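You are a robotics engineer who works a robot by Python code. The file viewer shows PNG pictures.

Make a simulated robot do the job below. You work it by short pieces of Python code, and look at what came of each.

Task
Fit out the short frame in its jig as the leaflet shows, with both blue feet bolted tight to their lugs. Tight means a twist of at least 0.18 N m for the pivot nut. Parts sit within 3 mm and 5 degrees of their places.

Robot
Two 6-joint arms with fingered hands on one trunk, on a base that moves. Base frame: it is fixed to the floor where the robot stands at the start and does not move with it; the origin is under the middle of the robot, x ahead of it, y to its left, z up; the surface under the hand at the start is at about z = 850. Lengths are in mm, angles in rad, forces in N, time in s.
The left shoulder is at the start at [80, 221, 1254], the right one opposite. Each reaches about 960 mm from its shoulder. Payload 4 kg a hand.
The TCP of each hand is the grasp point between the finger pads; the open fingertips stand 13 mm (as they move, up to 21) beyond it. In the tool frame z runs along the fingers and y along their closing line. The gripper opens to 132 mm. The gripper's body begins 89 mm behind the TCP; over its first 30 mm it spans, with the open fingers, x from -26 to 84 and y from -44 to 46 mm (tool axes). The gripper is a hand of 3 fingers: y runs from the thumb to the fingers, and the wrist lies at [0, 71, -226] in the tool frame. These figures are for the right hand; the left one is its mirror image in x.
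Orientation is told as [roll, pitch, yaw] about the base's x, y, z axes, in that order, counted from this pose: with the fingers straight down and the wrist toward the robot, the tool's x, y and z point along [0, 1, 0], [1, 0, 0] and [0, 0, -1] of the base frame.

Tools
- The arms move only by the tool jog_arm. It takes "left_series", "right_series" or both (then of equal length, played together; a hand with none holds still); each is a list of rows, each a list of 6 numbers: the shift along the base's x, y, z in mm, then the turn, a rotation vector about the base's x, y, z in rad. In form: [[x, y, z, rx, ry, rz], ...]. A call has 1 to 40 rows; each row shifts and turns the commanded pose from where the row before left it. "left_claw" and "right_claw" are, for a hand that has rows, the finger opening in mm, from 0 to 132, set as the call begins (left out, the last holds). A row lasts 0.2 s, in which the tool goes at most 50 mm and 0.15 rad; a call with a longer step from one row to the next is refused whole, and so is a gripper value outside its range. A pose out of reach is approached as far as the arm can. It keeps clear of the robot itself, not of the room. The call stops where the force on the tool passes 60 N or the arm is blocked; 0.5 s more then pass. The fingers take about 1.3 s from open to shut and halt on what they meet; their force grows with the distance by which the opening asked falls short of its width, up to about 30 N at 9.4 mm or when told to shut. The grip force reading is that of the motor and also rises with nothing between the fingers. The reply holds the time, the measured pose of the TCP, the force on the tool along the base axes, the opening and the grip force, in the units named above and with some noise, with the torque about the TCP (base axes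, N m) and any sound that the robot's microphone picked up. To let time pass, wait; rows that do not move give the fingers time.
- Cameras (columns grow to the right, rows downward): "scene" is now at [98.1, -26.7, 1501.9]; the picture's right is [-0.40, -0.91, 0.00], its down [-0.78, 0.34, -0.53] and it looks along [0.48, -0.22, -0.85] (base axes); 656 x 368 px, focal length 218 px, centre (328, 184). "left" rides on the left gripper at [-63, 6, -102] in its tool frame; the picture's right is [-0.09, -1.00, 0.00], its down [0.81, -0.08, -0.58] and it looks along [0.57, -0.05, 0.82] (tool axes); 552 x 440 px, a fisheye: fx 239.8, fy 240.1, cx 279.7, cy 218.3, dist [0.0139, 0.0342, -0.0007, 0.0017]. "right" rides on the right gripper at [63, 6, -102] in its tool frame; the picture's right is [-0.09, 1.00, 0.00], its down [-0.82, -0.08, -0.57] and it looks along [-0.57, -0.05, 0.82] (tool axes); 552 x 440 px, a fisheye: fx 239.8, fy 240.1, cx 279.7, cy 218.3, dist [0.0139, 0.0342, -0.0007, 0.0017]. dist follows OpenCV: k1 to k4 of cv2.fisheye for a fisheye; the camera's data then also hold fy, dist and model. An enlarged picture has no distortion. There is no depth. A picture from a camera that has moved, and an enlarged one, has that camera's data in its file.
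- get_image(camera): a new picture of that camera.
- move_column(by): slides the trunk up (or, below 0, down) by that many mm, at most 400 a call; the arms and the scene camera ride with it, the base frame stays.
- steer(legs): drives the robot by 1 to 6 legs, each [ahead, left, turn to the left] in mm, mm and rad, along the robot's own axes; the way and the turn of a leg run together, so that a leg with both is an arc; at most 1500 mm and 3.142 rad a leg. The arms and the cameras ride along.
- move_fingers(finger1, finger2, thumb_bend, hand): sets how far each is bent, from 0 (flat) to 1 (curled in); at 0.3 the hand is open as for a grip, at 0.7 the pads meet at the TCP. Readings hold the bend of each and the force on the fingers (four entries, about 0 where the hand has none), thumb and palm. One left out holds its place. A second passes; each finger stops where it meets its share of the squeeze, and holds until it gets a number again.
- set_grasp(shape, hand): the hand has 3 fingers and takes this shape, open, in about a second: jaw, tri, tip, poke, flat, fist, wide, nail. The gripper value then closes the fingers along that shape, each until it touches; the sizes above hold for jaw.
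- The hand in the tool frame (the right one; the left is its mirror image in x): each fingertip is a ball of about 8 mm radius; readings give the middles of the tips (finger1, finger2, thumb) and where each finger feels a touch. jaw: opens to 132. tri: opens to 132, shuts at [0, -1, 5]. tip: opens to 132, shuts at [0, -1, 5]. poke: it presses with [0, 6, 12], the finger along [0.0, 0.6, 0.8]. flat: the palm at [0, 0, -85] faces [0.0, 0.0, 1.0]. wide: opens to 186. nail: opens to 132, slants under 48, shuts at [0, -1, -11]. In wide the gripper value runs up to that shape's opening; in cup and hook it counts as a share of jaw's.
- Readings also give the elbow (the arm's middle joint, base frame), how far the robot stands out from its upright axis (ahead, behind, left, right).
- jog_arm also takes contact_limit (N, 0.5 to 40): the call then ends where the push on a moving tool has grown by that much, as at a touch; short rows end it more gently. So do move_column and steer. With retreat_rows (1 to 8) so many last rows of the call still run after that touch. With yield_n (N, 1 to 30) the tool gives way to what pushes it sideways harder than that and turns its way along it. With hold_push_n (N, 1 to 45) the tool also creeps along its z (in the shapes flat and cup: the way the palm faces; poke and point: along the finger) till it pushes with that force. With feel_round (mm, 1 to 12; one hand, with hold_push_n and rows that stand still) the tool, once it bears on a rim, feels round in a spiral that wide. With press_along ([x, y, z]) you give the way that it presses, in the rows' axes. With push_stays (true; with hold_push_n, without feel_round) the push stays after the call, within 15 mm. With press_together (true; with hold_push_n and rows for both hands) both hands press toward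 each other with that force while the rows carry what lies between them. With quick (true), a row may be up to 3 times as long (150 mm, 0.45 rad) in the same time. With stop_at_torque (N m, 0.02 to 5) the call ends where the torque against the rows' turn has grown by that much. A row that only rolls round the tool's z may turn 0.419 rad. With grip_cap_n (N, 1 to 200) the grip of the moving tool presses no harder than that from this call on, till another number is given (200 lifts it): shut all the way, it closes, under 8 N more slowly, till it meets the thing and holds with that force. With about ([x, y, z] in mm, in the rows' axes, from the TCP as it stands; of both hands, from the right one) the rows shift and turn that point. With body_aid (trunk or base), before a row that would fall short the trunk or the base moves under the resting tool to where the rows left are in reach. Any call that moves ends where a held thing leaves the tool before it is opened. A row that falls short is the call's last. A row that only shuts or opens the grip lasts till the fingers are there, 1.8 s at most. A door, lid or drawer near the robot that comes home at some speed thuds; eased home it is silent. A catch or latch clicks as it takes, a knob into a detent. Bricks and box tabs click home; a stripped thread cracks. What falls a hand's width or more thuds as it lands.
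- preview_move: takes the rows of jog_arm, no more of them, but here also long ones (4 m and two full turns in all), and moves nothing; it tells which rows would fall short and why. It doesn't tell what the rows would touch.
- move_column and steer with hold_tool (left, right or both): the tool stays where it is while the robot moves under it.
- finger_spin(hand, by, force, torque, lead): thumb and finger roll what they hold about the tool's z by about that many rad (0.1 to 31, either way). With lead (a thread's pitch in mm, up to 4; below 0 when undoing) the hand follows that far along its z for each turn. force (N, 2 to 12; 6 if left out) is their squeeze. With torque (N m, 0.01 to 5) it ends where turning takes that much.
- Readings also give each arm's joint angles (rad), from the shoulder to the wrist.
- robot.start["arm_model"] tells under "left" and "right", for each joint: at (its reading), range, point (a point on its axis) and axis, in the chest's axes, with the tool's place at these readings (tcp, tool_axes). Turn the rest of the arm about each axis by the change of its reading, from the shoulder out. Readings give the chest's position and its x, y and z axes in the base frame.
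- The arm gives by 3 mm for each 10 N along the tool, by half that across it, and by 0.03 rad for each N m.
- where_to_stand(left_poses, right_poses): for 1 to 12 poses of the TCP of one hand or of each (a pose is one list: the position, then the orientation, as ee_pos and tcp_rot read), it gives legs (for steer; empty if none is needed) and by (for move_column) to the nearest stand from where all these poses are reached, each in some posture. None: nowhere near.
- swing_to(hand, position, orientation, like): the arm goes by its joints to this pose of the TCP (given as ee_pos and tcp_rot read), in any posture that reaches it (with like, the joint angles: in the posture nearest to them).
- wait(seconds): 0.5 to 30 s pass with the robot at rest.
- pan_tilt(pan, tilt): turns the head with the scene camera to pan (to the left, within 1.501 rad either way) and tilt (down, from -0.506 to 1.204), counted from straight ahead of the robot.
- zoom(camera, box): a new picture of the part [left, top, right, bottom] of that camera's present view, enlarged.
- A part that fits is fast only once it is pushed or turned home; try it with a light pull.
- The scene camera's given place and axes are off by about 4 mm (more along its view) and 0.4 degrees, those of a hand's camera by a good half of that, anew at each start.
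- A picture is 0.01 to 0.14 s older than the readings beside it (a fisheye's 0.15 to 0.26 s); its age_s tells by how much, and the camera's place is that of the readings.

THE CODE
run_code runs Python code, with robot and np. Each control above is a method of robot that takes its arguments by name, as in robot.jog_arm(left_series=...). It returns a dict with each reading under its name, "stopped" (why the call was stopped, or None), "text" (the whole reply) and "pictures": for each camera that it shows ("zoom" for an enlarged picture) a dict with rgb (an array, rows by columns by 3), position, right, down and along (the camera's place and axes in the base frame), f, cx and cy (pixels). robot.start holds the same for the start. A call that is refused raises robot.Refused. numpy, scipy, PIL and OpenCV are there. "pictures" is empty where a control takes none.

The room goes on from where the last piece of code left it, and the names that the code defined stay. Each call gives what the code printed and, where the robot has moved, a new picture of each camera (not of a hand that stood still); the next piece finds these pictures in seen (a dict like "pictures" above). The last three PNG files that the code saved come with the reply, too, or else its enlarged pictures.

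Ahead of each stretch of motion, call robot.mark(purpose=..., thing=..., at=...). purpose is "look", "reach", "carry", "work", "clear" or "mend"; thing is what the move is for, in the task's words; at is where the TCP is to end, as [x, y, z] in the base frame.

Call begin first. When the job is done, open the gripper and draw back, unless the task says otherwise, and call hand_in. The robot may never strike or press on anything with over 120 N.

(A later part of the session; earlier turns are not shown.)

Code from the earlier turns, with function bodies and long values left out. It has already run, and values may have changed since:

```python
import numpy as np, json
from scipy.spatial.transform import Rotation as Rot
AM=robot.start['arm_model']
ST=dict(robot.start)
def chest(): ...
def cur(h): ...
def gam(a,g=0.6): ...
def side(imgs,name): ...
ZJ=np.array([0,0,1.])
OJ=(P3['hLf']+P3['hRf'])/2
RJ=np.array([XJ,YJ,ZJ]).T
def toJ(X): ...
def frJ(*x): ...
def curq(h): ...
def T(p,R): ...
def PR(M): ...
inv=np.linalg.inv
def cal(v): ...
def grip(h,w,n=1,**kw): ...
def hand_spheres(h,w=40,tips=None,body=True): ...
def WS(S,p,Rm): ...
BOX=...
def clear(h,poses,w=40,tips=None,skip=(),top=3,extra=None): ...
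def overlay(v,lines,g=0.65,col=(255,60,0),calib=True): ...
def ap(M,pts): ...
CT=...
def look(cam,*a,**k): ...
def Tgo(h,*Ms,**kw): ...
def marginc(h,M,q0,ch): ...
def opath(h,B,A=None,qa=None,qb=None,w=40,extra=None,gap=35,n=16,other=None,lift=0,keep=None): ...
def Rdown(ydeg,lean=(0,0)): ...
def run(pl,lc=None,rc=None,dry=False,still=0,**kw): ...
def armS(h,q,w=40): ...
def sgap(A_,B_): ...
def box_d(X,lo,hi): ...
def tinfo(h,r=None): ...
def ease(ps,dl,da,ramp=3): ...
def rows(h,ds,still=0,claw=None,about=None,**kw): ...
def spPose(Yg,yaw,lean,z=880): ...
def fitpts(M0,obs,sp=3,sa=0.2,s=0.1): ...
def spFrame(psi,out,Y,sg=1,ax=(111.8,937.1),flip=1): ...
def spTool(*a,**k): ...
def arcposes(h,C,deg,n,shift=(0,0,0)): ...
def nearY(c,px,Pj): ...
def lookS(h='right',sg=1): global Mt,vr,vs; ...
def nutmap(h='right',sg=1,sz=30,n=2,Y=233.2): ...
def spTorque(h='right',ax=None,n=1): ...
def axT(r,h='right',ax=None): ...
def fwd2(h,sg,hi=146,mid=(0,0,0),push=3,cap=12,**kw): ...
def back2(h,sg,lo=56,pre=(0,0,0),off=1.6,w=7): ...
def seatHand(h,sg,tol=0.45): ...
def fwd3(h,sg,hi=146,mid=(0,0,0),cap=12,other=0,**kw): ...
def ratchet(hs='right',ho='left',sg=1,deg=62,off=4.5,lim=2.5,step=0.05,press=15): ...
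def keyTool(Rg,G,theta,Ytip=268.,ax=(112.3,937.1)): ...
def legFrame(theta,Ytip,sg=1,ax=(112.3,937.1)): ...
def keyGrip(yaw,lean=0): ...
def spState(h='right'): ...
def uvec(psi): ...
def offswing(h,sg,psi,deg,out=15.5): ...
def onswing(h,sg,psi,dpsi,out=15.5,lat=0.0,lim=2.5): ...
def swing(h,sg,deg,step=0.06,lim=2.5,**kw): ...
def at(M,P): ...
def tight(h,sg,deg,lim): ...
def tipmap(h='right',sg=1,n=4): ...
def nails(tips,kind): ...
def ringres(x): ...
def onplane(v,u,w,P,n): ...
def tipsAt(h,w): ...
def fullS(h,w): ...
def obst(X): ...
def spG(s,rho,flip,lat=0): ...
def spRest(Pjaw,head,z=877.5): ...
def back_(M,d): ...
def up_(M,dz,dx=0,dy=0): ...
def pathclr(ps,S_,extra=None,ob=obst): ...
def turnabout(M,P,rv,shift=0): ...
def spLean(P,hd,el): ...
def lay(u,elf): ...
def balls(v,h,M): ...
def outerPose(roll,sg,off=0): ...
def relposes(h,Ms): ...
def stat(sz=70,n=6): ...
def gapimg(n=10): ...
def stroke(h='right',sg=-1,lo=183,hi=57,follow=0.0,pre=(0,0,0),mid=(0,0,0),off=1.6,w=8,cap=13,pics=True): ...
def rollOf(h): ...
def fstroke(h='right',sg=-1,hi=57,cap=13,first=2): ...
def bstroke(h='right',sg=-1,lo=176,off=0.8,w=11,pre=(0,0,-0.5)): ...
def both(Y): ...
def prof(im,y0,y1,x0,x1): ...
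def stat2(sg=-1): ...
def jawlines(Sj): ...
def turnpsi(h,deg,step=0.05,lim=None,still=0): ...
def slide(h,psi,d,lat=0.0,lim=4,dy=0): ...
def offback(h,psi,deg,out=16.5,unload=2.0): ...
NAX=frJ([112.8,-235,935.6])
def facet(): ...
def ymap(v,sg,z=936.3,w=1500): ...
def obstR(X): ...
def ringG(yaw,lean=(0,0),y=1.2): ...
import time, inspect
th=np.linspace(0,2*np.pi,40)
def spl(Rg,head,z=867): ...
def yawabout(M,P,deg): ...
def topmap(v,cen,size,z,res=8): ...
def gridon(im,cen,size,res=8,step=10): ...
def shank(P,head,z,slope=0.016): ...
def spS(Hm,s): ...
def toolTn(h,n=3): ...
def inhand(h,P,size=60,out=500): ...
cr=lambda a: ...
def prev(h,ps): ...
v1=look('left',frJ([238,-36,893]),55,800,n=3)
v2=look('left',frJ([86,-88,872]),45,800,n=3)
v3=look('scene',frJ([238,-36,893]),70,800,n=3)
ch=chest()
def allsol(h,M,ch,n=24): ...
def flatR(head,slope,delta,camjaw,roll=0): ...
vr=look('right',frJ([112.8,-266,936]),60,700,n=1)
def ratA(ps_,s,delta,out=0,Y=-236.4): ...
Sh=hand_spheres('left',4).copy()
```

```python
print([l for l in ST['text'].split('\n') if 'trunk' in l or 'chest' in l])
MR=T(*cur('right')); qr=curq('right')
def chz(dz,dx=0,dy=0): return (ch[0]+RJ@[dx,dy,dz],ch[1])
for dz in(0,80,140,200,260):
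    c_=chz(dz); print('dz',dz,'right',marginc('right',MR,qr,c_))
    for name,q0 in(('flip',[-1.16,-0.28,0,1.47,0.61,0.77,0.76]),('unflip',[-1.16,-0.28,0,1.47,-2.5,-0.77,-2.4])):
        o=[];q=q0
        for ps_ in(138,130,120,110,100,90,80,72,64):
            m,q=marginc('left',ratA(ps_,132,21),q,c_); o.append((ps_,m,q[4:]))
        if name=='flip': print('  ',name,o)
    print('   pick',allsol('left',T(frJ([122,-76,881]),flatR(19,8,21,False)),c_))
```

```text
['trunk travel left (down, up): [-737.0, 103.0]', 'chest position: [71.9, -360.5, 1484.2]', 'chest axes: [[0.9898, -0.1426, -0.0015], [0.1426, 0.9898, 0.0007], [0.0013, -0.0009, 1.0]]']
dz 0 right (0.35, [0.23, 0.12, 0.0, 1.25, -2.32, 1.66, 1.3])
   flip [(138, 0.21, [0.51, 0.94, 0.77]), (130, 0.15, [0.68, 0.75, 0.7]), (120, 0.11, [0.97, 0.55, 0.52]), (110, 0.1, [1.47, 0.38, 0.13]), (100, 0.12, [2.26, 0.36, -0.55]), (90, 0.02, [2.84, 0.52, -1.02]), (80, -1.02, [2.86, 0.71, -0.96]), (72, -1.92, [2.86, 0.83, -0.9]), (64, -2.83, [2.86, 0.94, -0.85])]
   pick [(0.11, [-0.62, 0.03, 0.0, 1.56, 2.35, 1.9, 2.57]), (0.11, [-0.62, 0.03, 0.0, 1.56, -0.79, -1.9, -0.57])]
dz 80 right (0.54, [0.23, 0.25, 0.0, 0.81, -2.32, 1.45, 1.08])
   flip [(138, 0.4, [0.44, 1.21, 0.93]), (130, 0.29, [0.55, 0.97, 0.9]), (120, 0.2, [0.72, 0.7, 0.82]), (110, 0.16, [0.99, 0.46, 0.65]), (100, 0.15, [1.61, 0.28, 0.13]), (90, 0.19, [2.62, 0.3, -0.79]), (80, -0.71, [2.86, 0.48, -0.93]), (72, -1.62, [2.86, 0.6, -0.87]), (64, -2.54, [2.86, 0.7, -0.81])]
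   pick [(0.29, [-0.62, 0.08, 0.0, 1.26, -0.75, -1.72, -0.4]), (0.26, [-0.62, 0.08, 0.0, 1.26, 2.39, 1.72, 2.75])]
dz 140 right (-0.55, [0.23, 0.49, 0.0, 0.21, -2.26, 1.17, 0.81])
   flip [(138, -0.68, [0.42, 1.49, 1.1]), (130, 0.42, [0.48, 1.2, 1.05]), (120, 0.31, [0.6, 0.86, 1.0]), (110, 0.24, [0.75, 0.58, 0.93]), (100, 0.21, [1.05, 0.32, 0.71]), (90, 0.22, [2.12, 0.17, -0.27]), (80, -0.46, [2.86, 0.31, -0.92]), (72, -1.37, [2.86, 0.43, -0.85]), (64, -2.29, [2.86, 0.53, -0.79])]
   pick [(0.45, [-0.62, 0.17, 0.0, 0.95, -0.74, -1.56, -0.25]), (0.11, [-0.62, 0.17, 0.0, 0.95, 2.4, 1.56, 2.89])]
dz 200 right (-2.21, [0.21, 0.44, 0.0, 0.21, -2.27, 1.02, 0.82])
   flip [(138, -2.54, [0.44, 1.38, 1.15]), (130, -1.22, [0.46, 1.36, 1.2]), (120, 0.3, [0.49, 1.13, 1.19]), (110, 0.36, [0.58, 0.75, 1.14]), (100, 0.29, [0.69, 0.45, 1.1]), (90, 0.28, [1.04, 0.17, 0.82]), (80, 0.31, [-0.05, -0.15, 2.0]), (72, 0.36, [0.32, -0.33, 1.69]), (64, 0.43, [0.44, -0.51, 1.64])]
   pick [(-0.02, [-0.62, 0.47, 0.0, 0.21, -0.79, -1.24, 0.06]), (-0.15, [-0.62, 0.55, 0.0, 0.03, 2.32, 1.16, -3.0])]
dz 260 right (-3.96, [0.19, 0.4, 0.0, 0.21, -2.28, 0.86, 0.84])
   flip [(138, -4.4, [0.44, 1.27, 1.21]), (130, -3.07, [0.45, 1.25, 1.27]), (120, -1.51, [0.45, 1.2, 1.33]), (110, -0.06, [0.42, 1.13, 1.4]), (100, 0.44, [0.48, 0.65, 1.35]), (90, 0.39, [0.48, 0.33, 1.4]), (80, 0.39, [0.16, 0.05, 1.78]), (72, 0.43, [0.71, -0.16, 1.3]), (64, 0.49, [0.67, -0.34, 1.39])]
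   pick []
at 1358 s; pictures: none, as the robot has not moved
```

```python
def chy(dx,dy,dz,dyaw=0): return (ch[0]+RJ@[dx,dy,dz],Rot.from_rotvec(ZJ*np.radians(dyaw)).as_matrix()@ch[1])
print('chest heading in J',np.degrees(np.arctan2(*(RJ.T@ch[1][:,0])[1::-1])), 'left shoulder J',toJ(ch[0]+ch[1]@np.array(AM['left']['point'][1])).round(), 'axes',np.round(AM['left']['axis'],2).tolist())
pss=np.arange(138,60,-4)
for dx,dy,dz in[(0,0,-100),(0,0,-200),(-80,0,0),(-160,0,0),(-240,0,0),(-160,0,60),(-80,-60,0),(-160,-100,0),(-200,-150,0),(0,100,0),(0,200,0),(0,340,0),(-200,0,-100),(-260,0,-100),(-260,-100,-100)]:
    c_=chy(dx,dy,dz); res=[]
    for q0 in([-1.16,-0.28,0,1.47,0.61,0.77,0.76],[-1.16,-0.28,0,1.47,-2.5,-0.77,-2.4]):
        q=q0;o=[]
        for ps_ in pss:
            m,q=marginc('left',ratA(ps_,132,21),q,c_); o.append([m]+q[4:])
        o=np.array(o); res.append('min m %.2f q4 %.2f..%.2f |q5|min %.2f q6 %.2f..%.2f'%(o[:,0].min(),o[0,1],o[-1,1],np.abs(o[:,2]).min(),o[0,3],o[-1,3]))
    print((dx,dy,dz),'R',marginc('right',MR,qr,c_)[0],res)
```

```text
chest heading in J 0.0003112282431115722 left shoulder J [-277.   48. 1485.] axes [[-0.0, -0.0, 1.0], [0.66, -0.75, 0.0], [0.0, 0.0, 0.0], [0.66, -0.75, 0.0], [-0.68, -0.6, -0.42], [0.73, -0.51, -0.46], [0.34, -0.31, 0.89]]
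(0, 0, -100) R 0.14 ['min m -3.29 q4 0.67..2.86 |q5|min 0.43 q6 0.55..-0.91', 'min m -8.01 q4 -2.47..-1.19 |q5|min 0.18 q6 -2.59..-3.00']
(0, 0, -200) R -0.32 ['min m -3.37 q4 0.98..2.86 |q5|min 0.45 q6 0.18..-0.99', 'min m -9.64 q4 -2.16..-1.19 |q5|min 0.13 q6 -2.96..-3.00']
(-80, 0, 0) R 0.44 ['min m -3.77 q4 0.20..2.86 |q5|min 0.14 q6 1.07..-0.89', 'min m -2.93 q4 -2.86..-2.78 |q5|min 0.01 q6 -2.14..-1.34']
(-160, 0, 0) R -0.56 ['min m -2.45 q4 -0.05..0.44 |q5|min 0.01 q6 1.30..1.69', 'min m -1.39 q4 -2.86..-2.70 |q5|min 0.03 q6 -2.10..-1.45']
(-240, 0, 0) R -2.59 ['min m -5.43 q4 -0.21..0.53 |q5|min 0.02 q6 1.45..1.56', 'min m -2.31 q4 -2.86..-2.61 |q5|min 0.08 q6 -2.06..-1.58']
(-160, 0, 60) R -1.86 ['min m -3.72 q4 -0.04..0.49 |q5|min 0.00 q6 1.29..1.60', 'min m -1.65 q4 -2.86..-2.65 |q5|min 0.06 q6 -2.05..-1.54']
(-80, -60, 0) R 0.52 ['min m 0.11 q4 -0.01..0.46 |q5|min 0.05 q6 1.26..1.69', 'min m -1.03 q4 -2.86..-2.68 |q5|min 0.03 q6 -2.11..-1.45']
(-160, -100, 0) R -0.38 ['min m -7.41 q4 -0.39..-1.07 |q5|min 0.03 q6 1.63..3.00', 'min m -2.62 q4 -2.86..-2.56 |q5|min 0.05 q6 -2.05..-1.60']
(-200, -150, 0) R -1.47 ['min m -7.67 q4 -0.61..-1.18 |q5|min 0.27 q6 1.84..3.00', 'min m -3.75 q4 -2.86..-2.48 |q5|min 0.10 q6 -2.02..-1.72']
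(0, 100, 0) R 0.22 ['min m -2.17 q4 0.63..2.86 |q5|min 0.51 q6 0.67..-0.77', 'min m -5.98 q4 -2.51..-1.12 |q5|min 0.37 q6 -2.48..-3.00']
(0, 200, 0) R 0.17 ['min m -1.40 q4 0.64..2.86 |q5|min 0.58 q6 0.70..-0.71', 'min m -5.23 q4 -2.50..-1.07 |q5|min 0.50 q6 -2.44..-3.00']
(0, 340, 0) R -1.17 ['min m -2.42 q4 0.65..2.58 |q5|min 0.40 q6 0.77..-0.28', 'min m -2.42 q4 -2.49..-0.97 |q5|min 0.38 q6 -2.37..-3.00']
(-200, 0, -100) R 0.28 ['min m -4.06 q4 -0.21..0.43 |q5|min 0.00 q6 1.48..1.75', 'min m -1.41 q4 -2.86..-2.71 |q5|min 0.02 q6 -2.12..-1.39']
(-260, 0, -100) R -1.36 ['min m -5.51 q4 -0.36..0.48 |q5|min 0.02 q6 1.63..1.66', 'min m -2.01 q4 -2.86..-2.66 |q5|min 0.01 q6 -2.10..-1.48']
(-260, -100, -100) R -1.18 ['min m -8.62 q4 -0.70..-1.10 |q5|min 0.06 q6 2.00..3.00', 'min m -3.16 q4 -2.86..-2.55 |q5|min 0.04 q6 -2.06..-1.58']
at 1358 s; pictures: none, as the robot has not moved
```

```python
import itertools
pss=np.array([134,126,118,110,102,94,86,78,72,66]); out=[]; t0=time.time()
def swing(c_,s=132,d=21,q0=[-1.16,-0.28,0,1.47,0.61,0.77,0.76],pss=pss):
    q=q0;o=[]
    for ps_ in pss:
        m,q=marginc('left',ratA(ps_,s,d),q,c_); o.append([m]+q[4:])
        if m<-1: break
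    return np.array(o)
for dx,dy,dz,yw in itertools.product((0,-60),(120,180,240,300),(-60,0,50),(-20,-10,0,10,20)):
    c_=chy(dx,dy,dz,yw); mr=marginc('right',MR,qr,c_)[0]
    if mr<0.03: continue
    o=swing(c_,d=14); out.append((round(o[:,0].min(),2),mr,(dx,dy,dz,yw),len(o),o[-1,1:].tolist(),o[0,0]))
    if time.time()-t0>100: break
for k in sorted(out,reverse=True)[:12]: print(k)
print(time.time()-t0)
```

```text
(np.float64(0.09), 0.16, (0, 300, -60, -10), 10, [2.77, 0.91, -0.71], np.float64(0.24))
(np.float64(0.05), 0.2, (0, 240, -60, -20), 10, [2.81, 1.02, -0.77], np.float64(0.64))
(np.float64(0.02), 0.08, (0, 240, -60, -10), 10, [2.84, 0.97, -0.8], np.float64(0.61))
(np.float64(-0.1), 0.16, (0, 180, -60, -20), 10, [2.86, 1.05, -0.83], np.float64(0.46))
(np.float64(-0.13), 0.26, (0, 180, 0, -10), 10, [2.86, 0.85, -0.81], np.float64(0.59))
(np.float64(-0.28), 0.03, (0, 300, -60, 0), 10, [2.81, 0.84, -0.74], np.float64(-0.28))
(np.float64(-0.31), 0.08, (0, 180, -60, -10), 10, [2.86, 1.0, -0.84], np.float64(0.54))
(np.float64(-0.37), 0.37, (0, 120, 0, -20), 10, [2.86, 0.87, -0.83], np.float64(0.39))
(np.float64(-0.37), 0.17, (0, 180, 0, 0), 10, [2.86, 0.8, -0.82], np.float64(0.46))
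(np.float64(-0.41), 0.26, (0, 120, 50, -10), 10, [2.86, 0.71, -0.82], np.float64(0.47))
(np.float64(-0.43), 0.2, (0, 240, 0, 0), 10, [2.85, 0.76, -0.78], np.float64(-0.43))
(np.float64(-0.55), 0.19, (0, 120, -60, -20), 10, [2.86, 1.05, -0.86], np.float64(0.3))
11.368342876434326
at 1358 s; pictures: none, as the robot has not moved
```

```python
def spF(jaw,ring,n):
    """spanner frame: origin at the jaw seat, x toward the jaw along the shank, z = the normal of the original upper face"""
    x=np.array(jaw,float)-ring; x/=np.linalg.norm(x); z=np.array(n,float); z-=x*(z@x); z/=np.linalg.norm(z); return T(frJ(jaw),RJ@np.array([x,np.cross(z,x),z]).T)
def spmodel(F,faces=(-1,1)):
    L=[]; c15,s15=np.cos(np.radians(15)),np.sin(np.radians(15))
    for f in faces:
        for s_ in(-1,1): L.append(ap(F,np.array([[-14,s_*7.8,f*2.1],[-150.5,s_*6.1,f*2.1]])))
        L.append(ap(F,np.c_[-160+10.6*np.cos(th),10.6*np.sin(th),np.full(40,f*4.)]))
        a=np.linspace(np.radians(40),np.radians(320),30); P=np.vstack([[9.5,6.9],np.c_[-1+14.2*np.cos(a),14.6*np.sin(a)],[9.5,-6.9],[-4.5,-6.9],[-8.5,-2.6],[-8.5,2.6],[-4.5,6.9],[9.5,6.9]])
        L.append(ap(F,np.c_[P[:,0]*c15-P[:,1]*s15,P[:,0]*s15+P[:,1]*c15,np.full(len(P),f*3.1)]))
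    return L
def onedge(rg,head,slope,roll=0):
    a=np.radians(head); sl=np.radians(slope); j=np.array([np.cos(a)*np.cos(sl),np.sin(a)*np.cos(sl),np.sin(sl)])
    n=Rot.from_rotvec(j*np.radians(roll)).as_matrix()@np.array([np.sin(a),-np.cos(a),0]); return spF(np.array(rg)+160*j,np.array(rg,float),n)
vv=look('left',frJ([165,-62,882]),200,1400,n=2)
Fe=onedge([84.0,-89.8,871.6],20.0,7.8)
side([overlay(vv,spmodel(Fe))[380:1000]],'a.png'); side([overlay(v1,spmodel(Fe)),overlay(v2,spmodel(Fe))],'b.png'); side([overlay(v3,spmodel(Fe))],'c.png')
```

```text
at 1361 s; pictures: a.png, b.png, c.png
```

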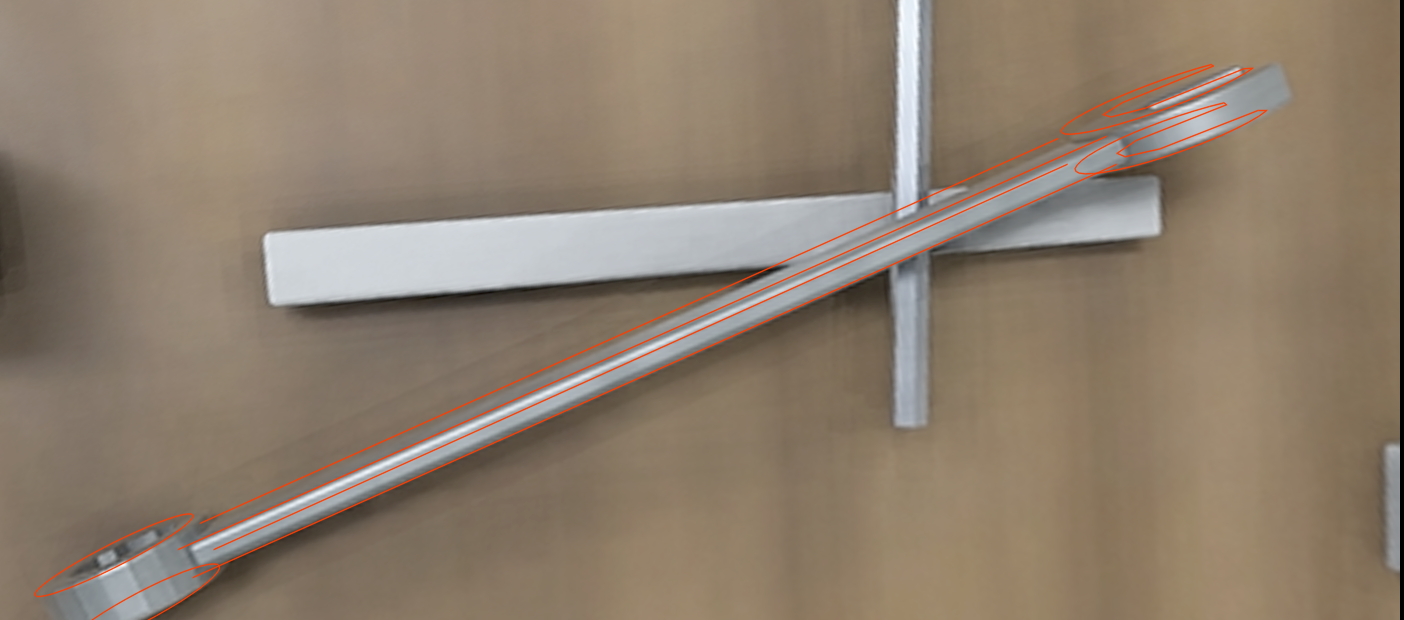

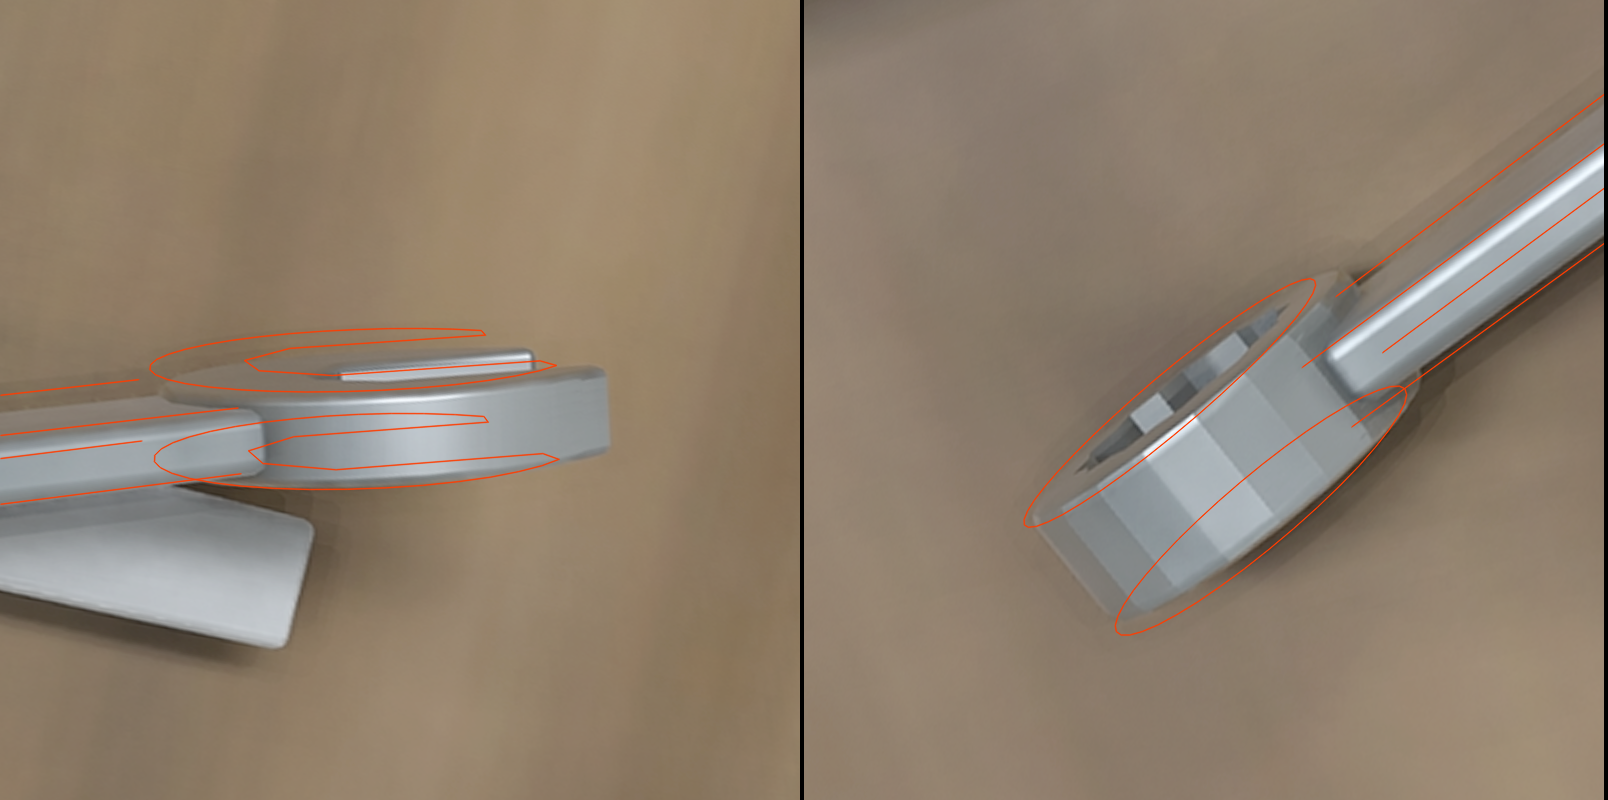

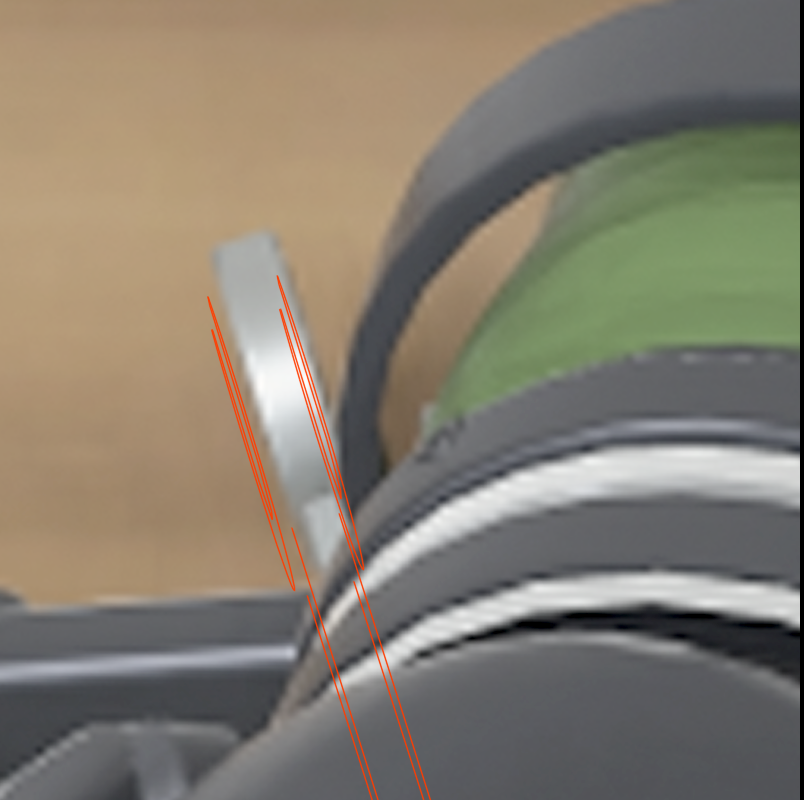

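```python
Fe=onedge([85.0,-89.7,871.6],19.7,7.8)
Pp=toJ(ap(Fe,np.array([[-69.,0,0]]))[0]); print('shank at s=69',Pp.round(1))
Rp=Rdown(109.7); GP=T(frJ([Pp[0],Pp[1],886.9])-Rp@[0,-0.3,4.7],Rp)
qp=[-0.11,0.09,0,1.59,-2.51,1.38,-1.16]; print('pick',toJ(GP[:3,3]).round(1),marginc('left',GP,qp,ch))
HP=inv(Fe)@GP
def obstK(X):
    return np.array([box_d(X,[106,-54.5,860],[245,-45,875]),box_d(X,[106,35,860],[245,45,875]),X[:,2]-861,box_d(X,[196,-82,875],[207,65,881]),box_d(X,[50,26,860],[76,48,900]),box_d(X,[50,-48,860],[76,-26,900]),np.minimum(box_d(X,[143,94,860],[240,122,886]),box_d(X,[196,64,860],[222,96,886]))])
print('rail2 rail1 board shaft capL capR handle')
print('pick clr',pathclr([PR(GP)],fullS('left',14),ob=obstK)[0],pathclr([PR(GP)],fullS('left',3),ob=obstK)[0])
def leanF(X2,head,t,s2=133,dz=0):
    """spanner on its edge, leaning t deg toward its left; the resting edge crosses rail 2 at X2"""
    a=np.radians(head); j=np.array([np.cos(a),np.sin(a),0.008]); l=np.array([-np.sin(a),np.cos(a),0]); t_=np.radians(t)
    up=l*np.sin(t_)+np.array([0,0,np.cos(t_)]); n=-l*np.cos(t_)+np.array([0,0,np.sin(t_)])
    c=np.array([X2,-49.8,875+dz])+up*6.3+n*2.1; return spF(c+j*s2,c-j*(160-s2),n)
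for head in(54,57,60):
    Fl=leanF(119,head,22); Ml=Fl@HP; print(head,'jaw',toJ(Fl[:3,3]).round(1),'tool',toJ(Ml[:3,3]).round(1),(RJ.T@Ml[:3,2]).round(2),marginc('left',Ml,qp,ch),pathclr([PR(Ml)],fullS('left',3),ob=obstK)[0],pathclr([PR(Ml)],fullS('left',32),ob=obstK)[0])
    a=np.radians(head); P=np.array([119,-49.8])+np.array([np.cos(a),np.sin(a)])*60+np.array([-np.sin(a),np.cos(a)])*7
    Mg=T(frJ([P[0],P[1],881.5]),Rdown(90+head)); print('   regrip',P.round(),marginc('left',Mg,[-0.1,0,0,1.68,-2.8,1.04,-0.5],ch),pathclr([PR(Mg)],fullS('left',24),ob=obstK)[0])
```

```text
shank at s=69 [169.9 -59.3 884. ]
pick [169.8 -59.  891.6] (0.36, [-0.1, 0.11, 0.0, 1.57, -2.51, 1.38, -1.15])
rail2 rail1 board shaft capL capR handle
pick clr [ 0.5 58.8 14.5 12.6 75.7 62.5 82.4] [ 0.4 61.9 14.4 10.8 77.8 63.6 84.1]
54 jaw [196.8  58.  882.7] tool [154.3   4.8 889.1] [ 0.22 -0.32 -0.92] (0.34, [0.2, -0.12, 0.0, 1.69, -2.14, 1.02, -1.11]) [35.2  4.3  7.5 25.5 19.8 53.1 42.4] [29.3 -2.1  1.8 15.4 16.2 52.4 41.7]
   regrip [149.   3.] (0.15, [-0.01, -0.04, 0.0, 1.71, -2.71, 1.11, -0.69]) [27.1  2.5  4.5 19.3 25.  45.1 54.9]
57 jaw [191.1  62.  882.7] tool [151.4   6.6 889.1] [ 0.24 -0.31 -0.92] (0.31, [0.2, -0.15, 0.0, 1.72, -2.16, 0.98, -1.08]) [37.5  4.   7.5 28.  15.9 50.6 44.9] [31.9 -2.8  1.8 17.4 12.3 49.9 44.9]
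   regrip [146.   4.] (0.12, [-0.02, -0.05, 0.0, 1.73, -2.75, 1.09, -0.64]) [29.5  1.7  4.5 21.  22.2 42.6 55.9]
60 jaw [185.1  65.6 882.7] tool [148.4   8.2 889.1] [ 0.26 -0.3  -0.92] (0.29, [0.19, -0.17, 0.0, 1.74, -2.19, 0.92, -1.03]) [38.4  3.4  7.5 30.7 12.2 48.1 48. ] [34.5 -3.3  1.8 19.5  8.6 47.3 47.8]
   regrip [143.   6.] (0.08, [-0.02, -0.06, 0.0, 1.74, -2.78, 1.07, -0.57]) [31.8  1.2  4.5 22.7 19.5 40.  57.1]
at 1361 s; pictures: none, as the robot has not moved
```

```python
def leanF(X2,head,t,s2=118,dz=0,slope=0.068):
    a=np.radians(head); j0=np.array([np.cos(a),np.sin(a),0.]); l=np.array([-np.sin(a),np.cos(a),0]); t_=np.radians(t)
    up=l*np.sin(t_)+np.array([0,0,np.cos(t_)]); n=-l*np.cos(t_)+np.array([0,0,np.sin(t_)]); j=j0*np.cos(slope)+up*np.sin(slope)
    c=np.array([X2,-49.8,875+dz])+up*6.5+n*2.1; return spF(c+j*s2,c-j*(160-s2),n)
Fl=leanF(116,51,23); Ml=Fl@HP; print('jaw',toJ(Fl[:3,3]).round(1),'tool',toJ(Ml[:3,3]).round(1),(RJ.T@Ml[:3,2]).round(2),marginc('left',Ml,qp,ch),pathclr([PR(Ml)],fullS('left',3),ob=obstK)[0],pathclr([PR(Ml)],fullS('left',38),ob=obstK)[0])
BOX['sp']=([70,-100,860],[252,-25,912])
oth=armS('right',curq('right'))
pth=opath('left',PR(up_(GP,42)),qb=qp,w=16,gap=35,other=oth)
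ps=ease(pth,38,0.13); print(len(ps)); clear('left',ps,w=16,top=3); print('gapR',min(sgap(WS(hand_spheres('left',16),p,R_),oth) for p,R_ in ps))
print([toJ(p).round().tolist() for p,_ in ps[::3]]); b=prev('left',ps); print(b)
```

```text
jaw [187.2  44.  889.2] tool [143.1  -8.2 891.8] [ 0.26 -0.3  -0.92] (0.29, [0.16, -0.17, 0.0, 1.75, -2.14, 0.99, -1.16]) [23.6 13.8 10.9 36.9 11.1 36.4 58.6] [20.1  6.9  3.7 26.   7.3 36.2 58. ]
19
 clear left [('sp', (8.6, 18, 0)), ('key', (22.6, 18, 0)), ('board', (58.6, 18, 0))]
gapR 112.29973418365707
[[161.0, -117.0, 970.0], [170.0, -113.0, 972.0], [183.0, -106.0, 979.0], [190.0, -99.0, 983.0], [189.0, -86.0, 976.0], [178.0, -69.0, 953.0], [170.0, -59.0, 934.0]]
[]
at 1363 s; pictures: scene
```

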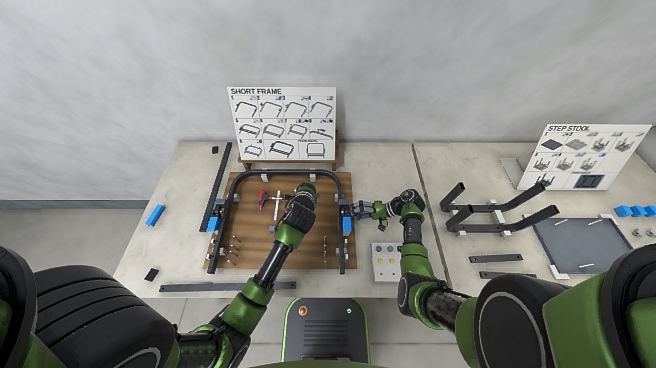

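```python
robot.mark(purpose='mend',thing='spanner',at=GP[:3,3].round().tolist())
r=run({'left':ps},lc=16)
v=look('left',frJ([185,-55,886]),130,1000,n=2); Mt=toolTn('left',2); print('tool-plan',(RJ.T@(Mt[:3,3]-up_(GP,42)[:3,3])).round(1))
side([overlay(v,spmodel(Fe))],'a.png')
```

```text
left: 18 rows, ik err 0.0000, margins [1.38 0.16 0.61 0.35 0.53 0.54], end q [-0.1   0.12  0.    1.68 -2.52  1.48 -1.08], elbow zmin 1108
t=1367.8 stop=None
 left J[170.3, -58.8, 934.1] F(J)[-0.9, 0.6, 0.2] T(J)[0.0, -0.03, -0.03] w 16.4 gf 0.0 q [-0.1, 0.11, 1.7, -2.52, 1.48, -1.08]
  >> stops so far: 1
  left J [170.3 -58.8 934.1]  miss(J) [0.5 0.2 0.5] rot miss [-0.  0. -3.]
tool-plan [1.  0.4 0.5]
at 1371 s; pictures: scene, left, a.png
```

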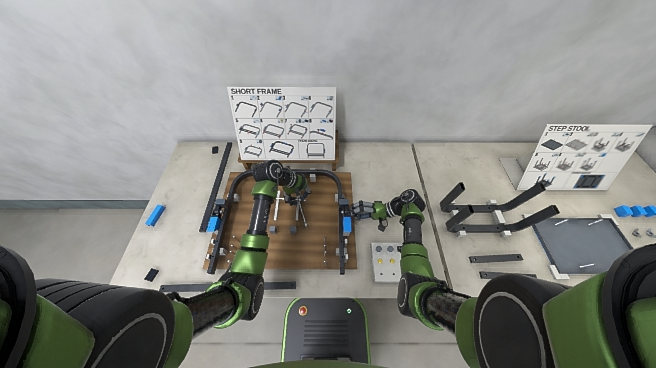

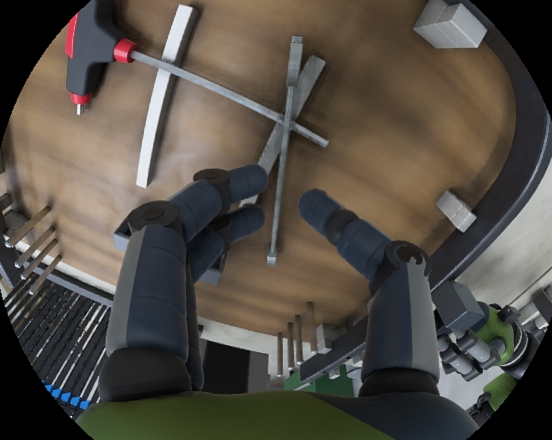

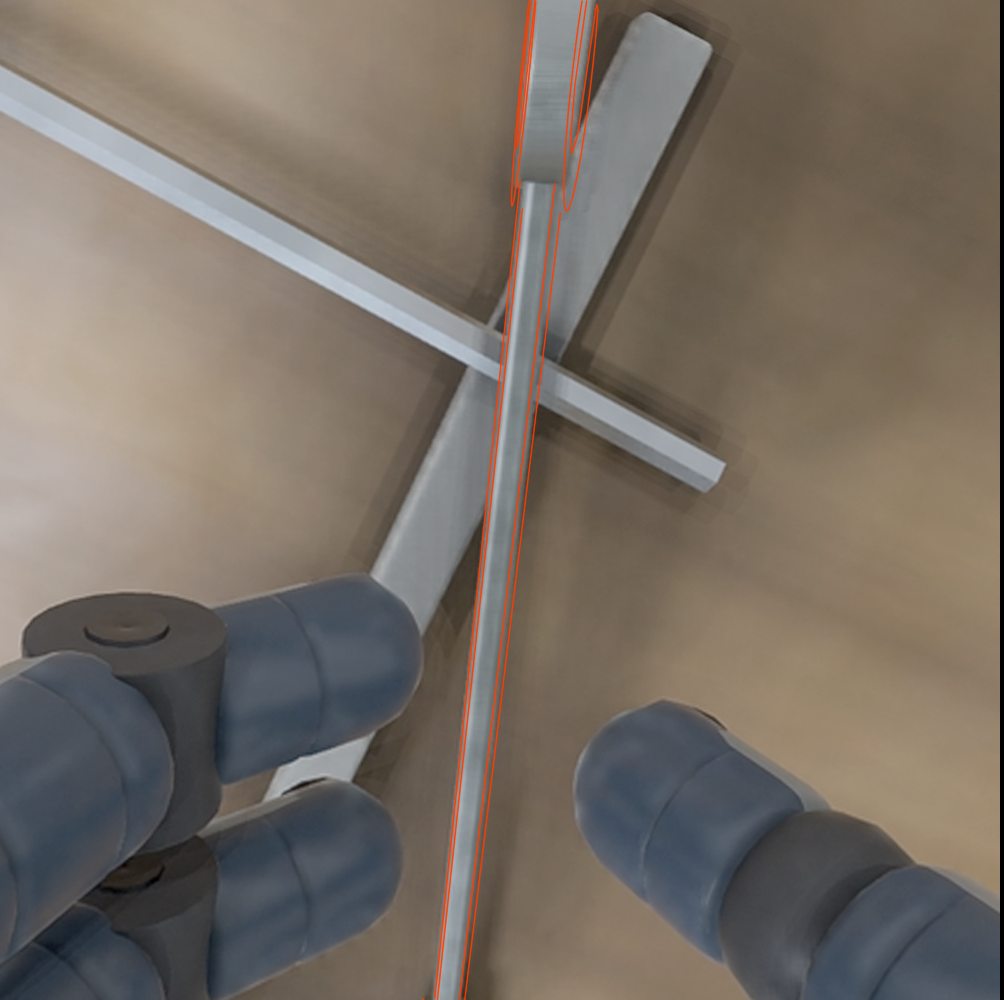

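```python
r=Tgo('left',up_(GP,8),dl=20)
Mt=toolTn('left',2); d=RJ.T@(GP[:3,3]-Mt[:3,3]); print(d.round(1))
r=rows('left',[d*0.5,d*0.3,d*0.2],still=1,contact_limit=2); Mt=toolTn('left',2); print('tool-plan',(RJ.T@(Mt[:3,3]-GP[:3,3])).round(1))
if not r['stopped'] or abs((RJ.T@(Mt[:3,3]-GP[:3,3]))[2])<1.5:
    r=grip('left',0,1,grip_cap_n=16); tinfo('left',r)
v=look('left',frJ([180,-55,886]),100,800,n=1); vs=look('scene',frJ([170,-58,886]),200,800,n=1)
side([overlay(v,spmodel(Fe)),overlay(vs,spmodel(Fe))],'a.png')
```

```text
left: 2 rows, ik err 0.0000, margins [1.77 0.57 0.88 0.35 0.52 1.86], end q [-0.1   0.11  0.    1.6  -2.51  1.4  -1.14], elbow zmin 1116
t=1374.5 stop=None
 left J[168.5, -59.7, 899.8] F(J)[0.4, -0.9, 0.2] T(J)[-0.01, -0.01, 0.01] w 16.4 gf 0.1 q [-0.1, 0.1, 1.61, -2.51, 1.41, -1.14]
  >> stops so far: 1
  left J [168.5 -59.7 899.8]  miss(J) [-0.8 -0.5  0.2] rot miss [-1. -0. -3.]
[ 1.   0.5 -8.1]
t=1376.3 stop=None
 left J[168.8, -59.0, 891.3] F(J)[0.3, 0.3, 0.8] T(J)[0.0, -0.03, 0.03] w 16.4 gf 0.0 q [-0.1, 0.1, 1.58, -2.51, 1.39, -1.15]
  >> stops so far: 1
tool-plan [-0.6 -0.2 -0.2]
t=1378.6 stop=None
 left J[168.8, -59.0, 891.2] F(J)[-0.2, 0.3, 0.2] T(J)[0.02, -0.02, 0.0] w 0.1 gf 16.1 q [-0.1, 0.1, 1.58, -2.51, 1.39, -1.16]
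  >> stops so far: 1
  tips [[-12.0, 7.1, 5.6], [12.3, 7.9, 4.9], [-0.6, -8.6, 3.2]] forces [7.7, 7.9, 0.0, 0.0, 15.4, 0.0]
  tipsJ [[178.0, -48.5, 885.7], [154.9, -55.8, 886.4], [172.5, -67.1, 888.1]] TCP [169.1 -59.2 891.3]
   ['left_touch: [[-11.3, 1.9, 4.7], [11.9, 3.4, 4.8], [0.1, -1.4, 3.8]]'] tips [[-12.0, 7.1, 5.6], [12.3, 7.9, 4.9], [-0.6, -8.6, 3.2]] F [7.7, 7.9, 0.0, 0.0, 15.4, 0.0]
at 1380 s; pictures: scene, left, a.png
```

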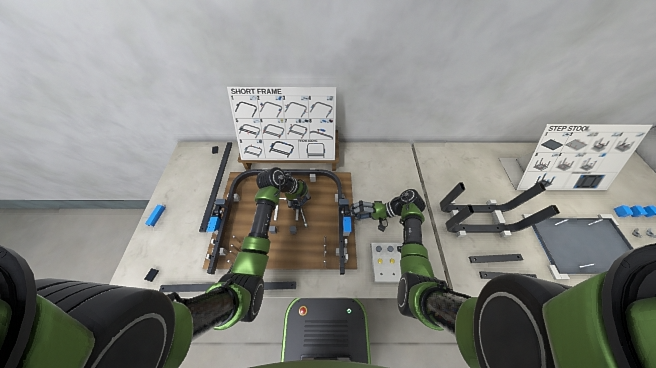

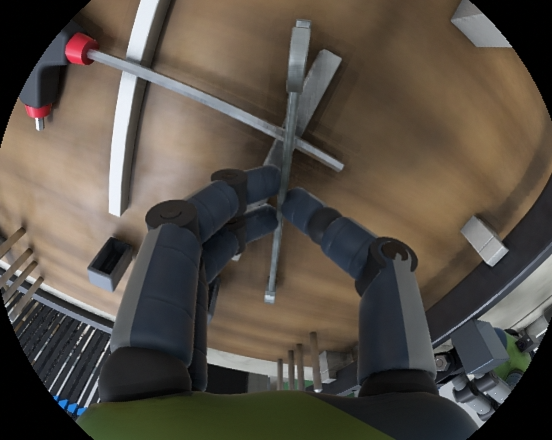

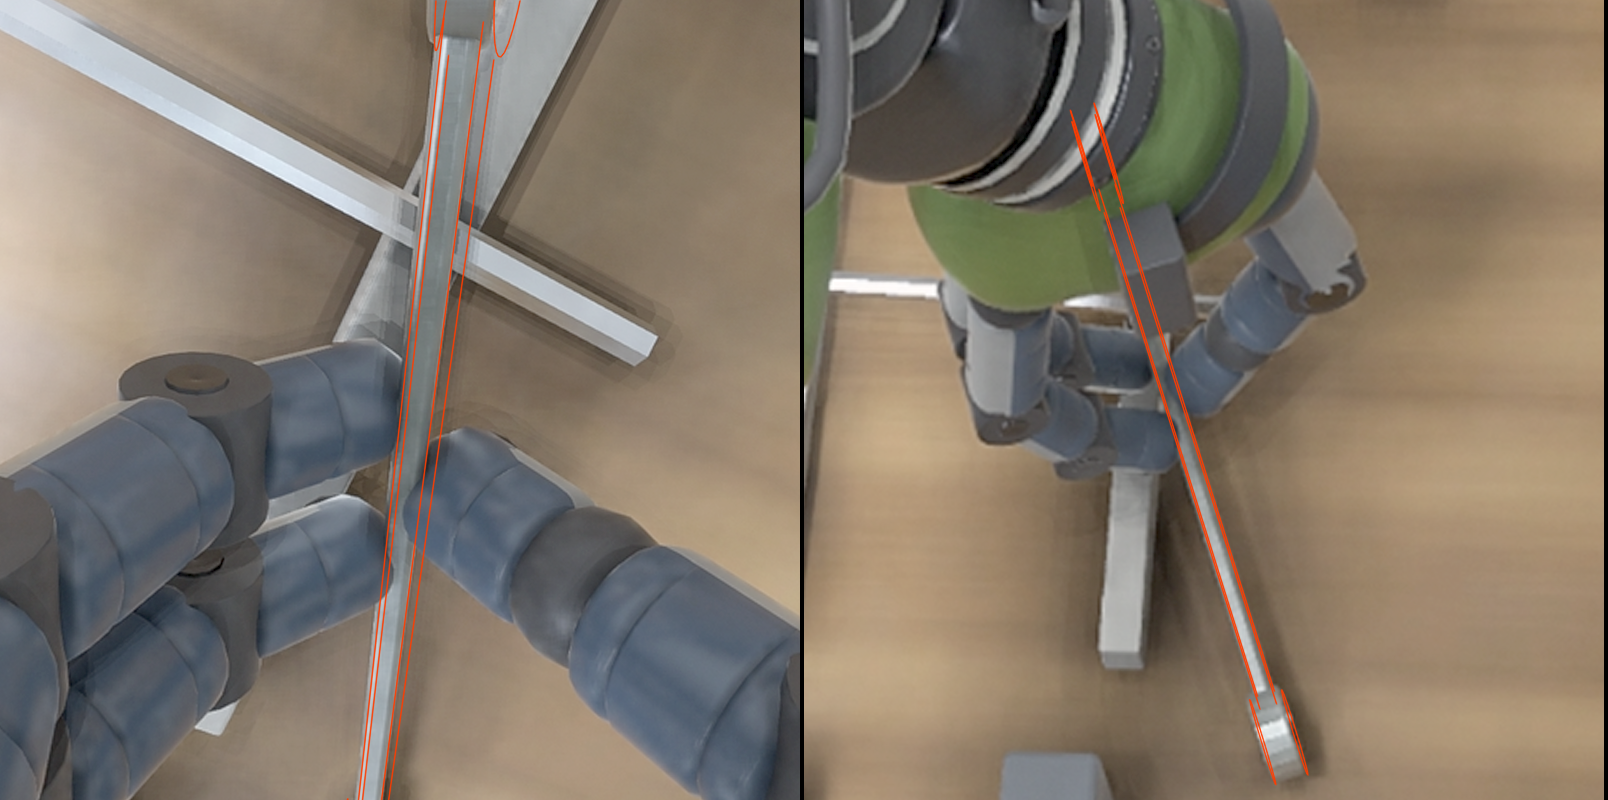

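```python
BOX.pop('sp',None)
robot.mark(purpose='mend',thing='spanner',at=Ml[:3,3].round().tolist())
Mt=toolTn('left',2); HP=inv(Fe)@Mt; Ml=Fl@HP
SPP=np.array([np.r_[ap(inv(HP),np.array([[-k,0,0]]))[0],r_] for k,r_ in [(0,14.6),(20,7.5),(40,7.5),(60,7),(80,7),(100,7),(120,7),(140,6.5),(160,10.6)]])
ps=ease(relposes('left',[up_(Mt,10),up_(Mt,24,-2,4),up_(Ml,22,3,-5),up_(Ml,8)]),18,0.08)
print(pathclr(ps[3:],SPP,ob=obstK),pathclr(ps[3:],fullS('left',3),ob=obstK))
r=run({'left':ps},still=1); print(r['left_fingertips'],r['left_finger forces'])
Mt=toolTn('left',2); Fn=Mt@inv(HP); print('tool-plan',(RJ.T@(Mt[:3,3]-up_(Ml,8)[:3,3])).round(1))
v=look('left',ap(Fn,np.array([[-30.,0,0]]))[0],120,800,n=1); vs=look('scene',ap(Fn,np.array([[-80.,0,0]]))[0],200,800,n=1)
side([overlay(v,spmodel(Fn)),overlay(vs,spmodel(Fn))],'a.png')
```

```text
(array([ 7.5,  7.6, 15.4,  4. , 70. , 25.5,  9.9]), array([11, 11, 11, 11, 11, 11, 11])) (array([22.4, 19.8, 18.6, 24.9, 15.9, 36.3, 62.2]), array([ 3, 11, 11,  0, 11, 11, 11]))
 left: 14 rows, ik err 0.0000, margins [1.7  0.28 0.76 0.36 0.56 1.84], end q [ 0.17 -0.18  0.    1.77 -2.15  1.   -1.14], elbow zmin 1107
t=1385.7 stop=None
 left J[143.0, -8.0, 901.4] F(J)[-0.3, -0.5, 0.0] T(J)[0.01, 0.0, 0.04] w 0.2 gf 15.6 q [0.17, -0.18, 1.78, -2.16, 1.0, -1.13]
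  >> stops so far: 1
  left J [143.   -8.  901.4]  miss(J) [0.6 0.6 2. ] rot miss [-0.  3.  5.]
[[-12.0, 7.1, 5.6], [12.3, 7.9, 4.9], [-0.1, -8.1, 3.4]] [8.2, 8.2, 0.0, 0.0, 15.9, 0.0]
tool-plan [1.  0.3 1.6]
at 1388 s; pictures: scene, left, a.png
```

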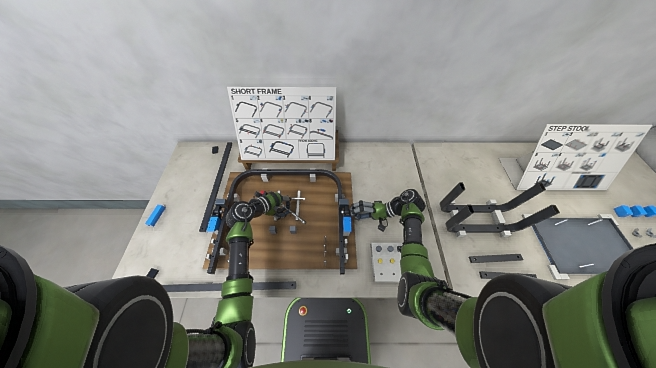

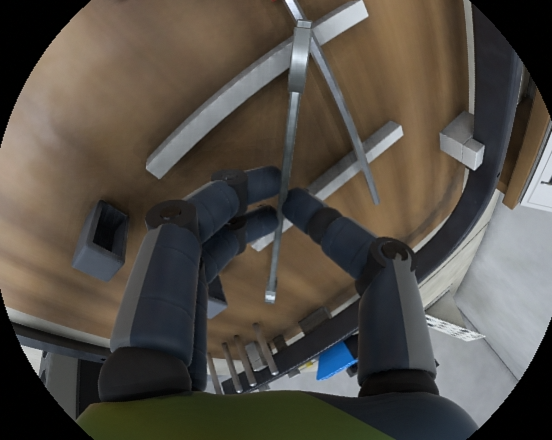

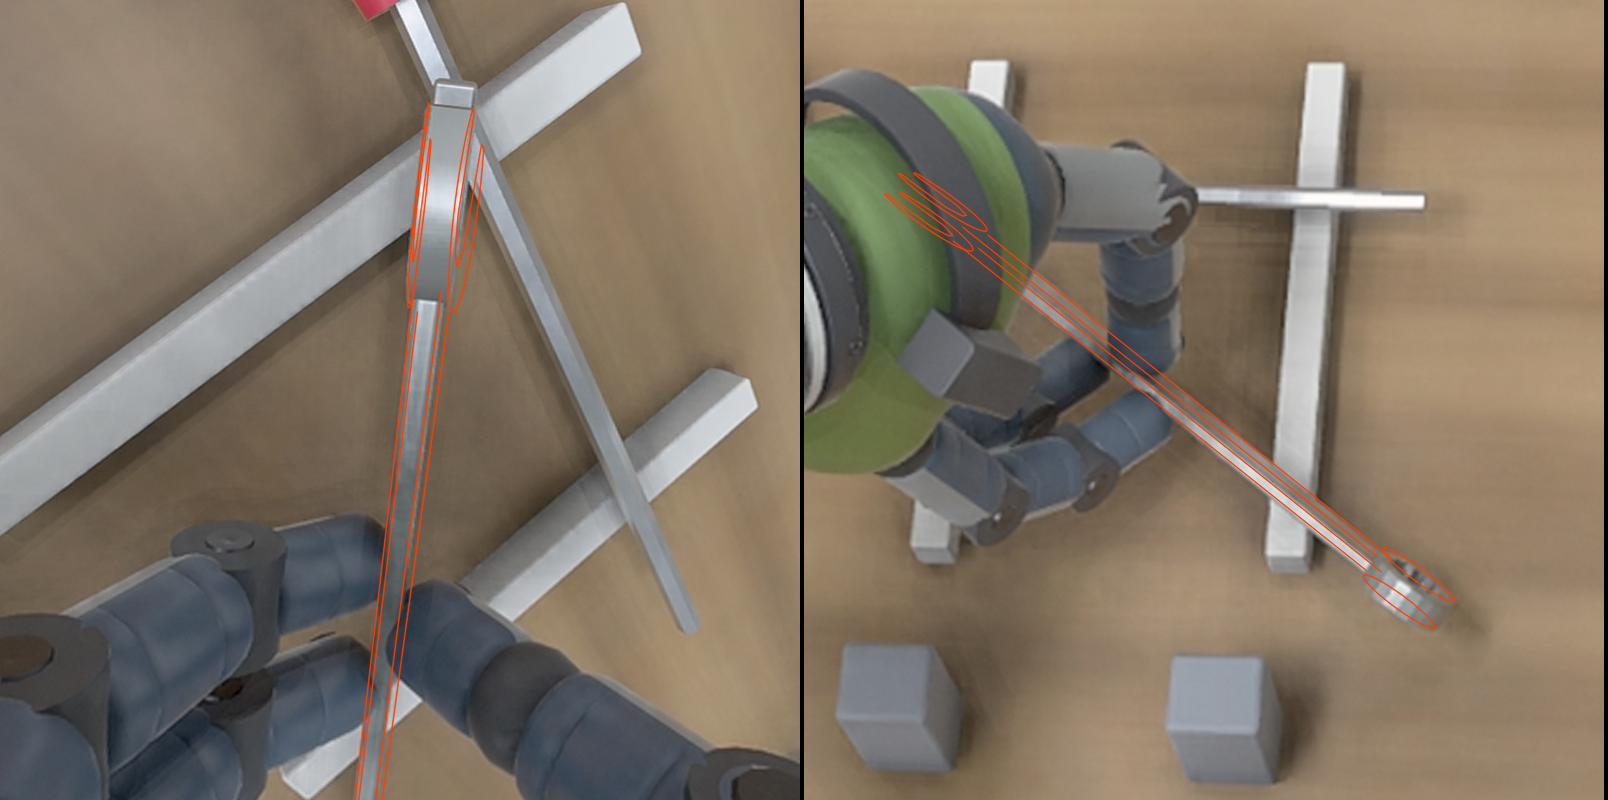

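```python
r=rows('left',[(1.5,0,-3),(1,0,-3),(0,0,-2),(0,0,-1.2),(0,0,-1),(0,0,-0.8)],still=2,contact_limit=2.0); print(RJ.T@r.get('left_mean force',r['left_contact_force']))
Mt=toolTn('left',2); print('tool-plan',(RJ.T@(Mt[:3,3]-Ml[:3,3])).round(1)); Fn=Mt@inv(HP)
v=look('left',ap(Fn,np.array([[-30.,0,0]]))[0],120,800,n=1); vs=look('scene',ap(Fn,np.array([[-80.,0,0]]))[0],200,800,n=1)
side([overlay(v,spmodel(Fn)),overlay(vs,spmodel(Fn))],'a.png')
```

```text
t=1391.6 stop=stopped in row 6 (left hand): the force on the tool changed by as much as was asked; the commanded pose now lies on the row's line, as far along as the tool got
 left J[146.8, -7.5, 892.3] F(J)[1.3, -0.5, -0.2] T(J)[0.06, 0.02, -0.04] w 0.2 gf 15.4 q [0.17, -0.17, 1.75, -2.14, 0.99, -1.16]
  >> stops so far: 1 | stopped in row 6 (left hand): the force on the tool changed by as much as was asked; the commanded pose now lies on the row's line, as far along as the tool got
[ 1.29 -0.52 -0.2 ]
tool-plan [4.  1.1 0.6]
at 1394 s; pictures: scene, left, a.png
```

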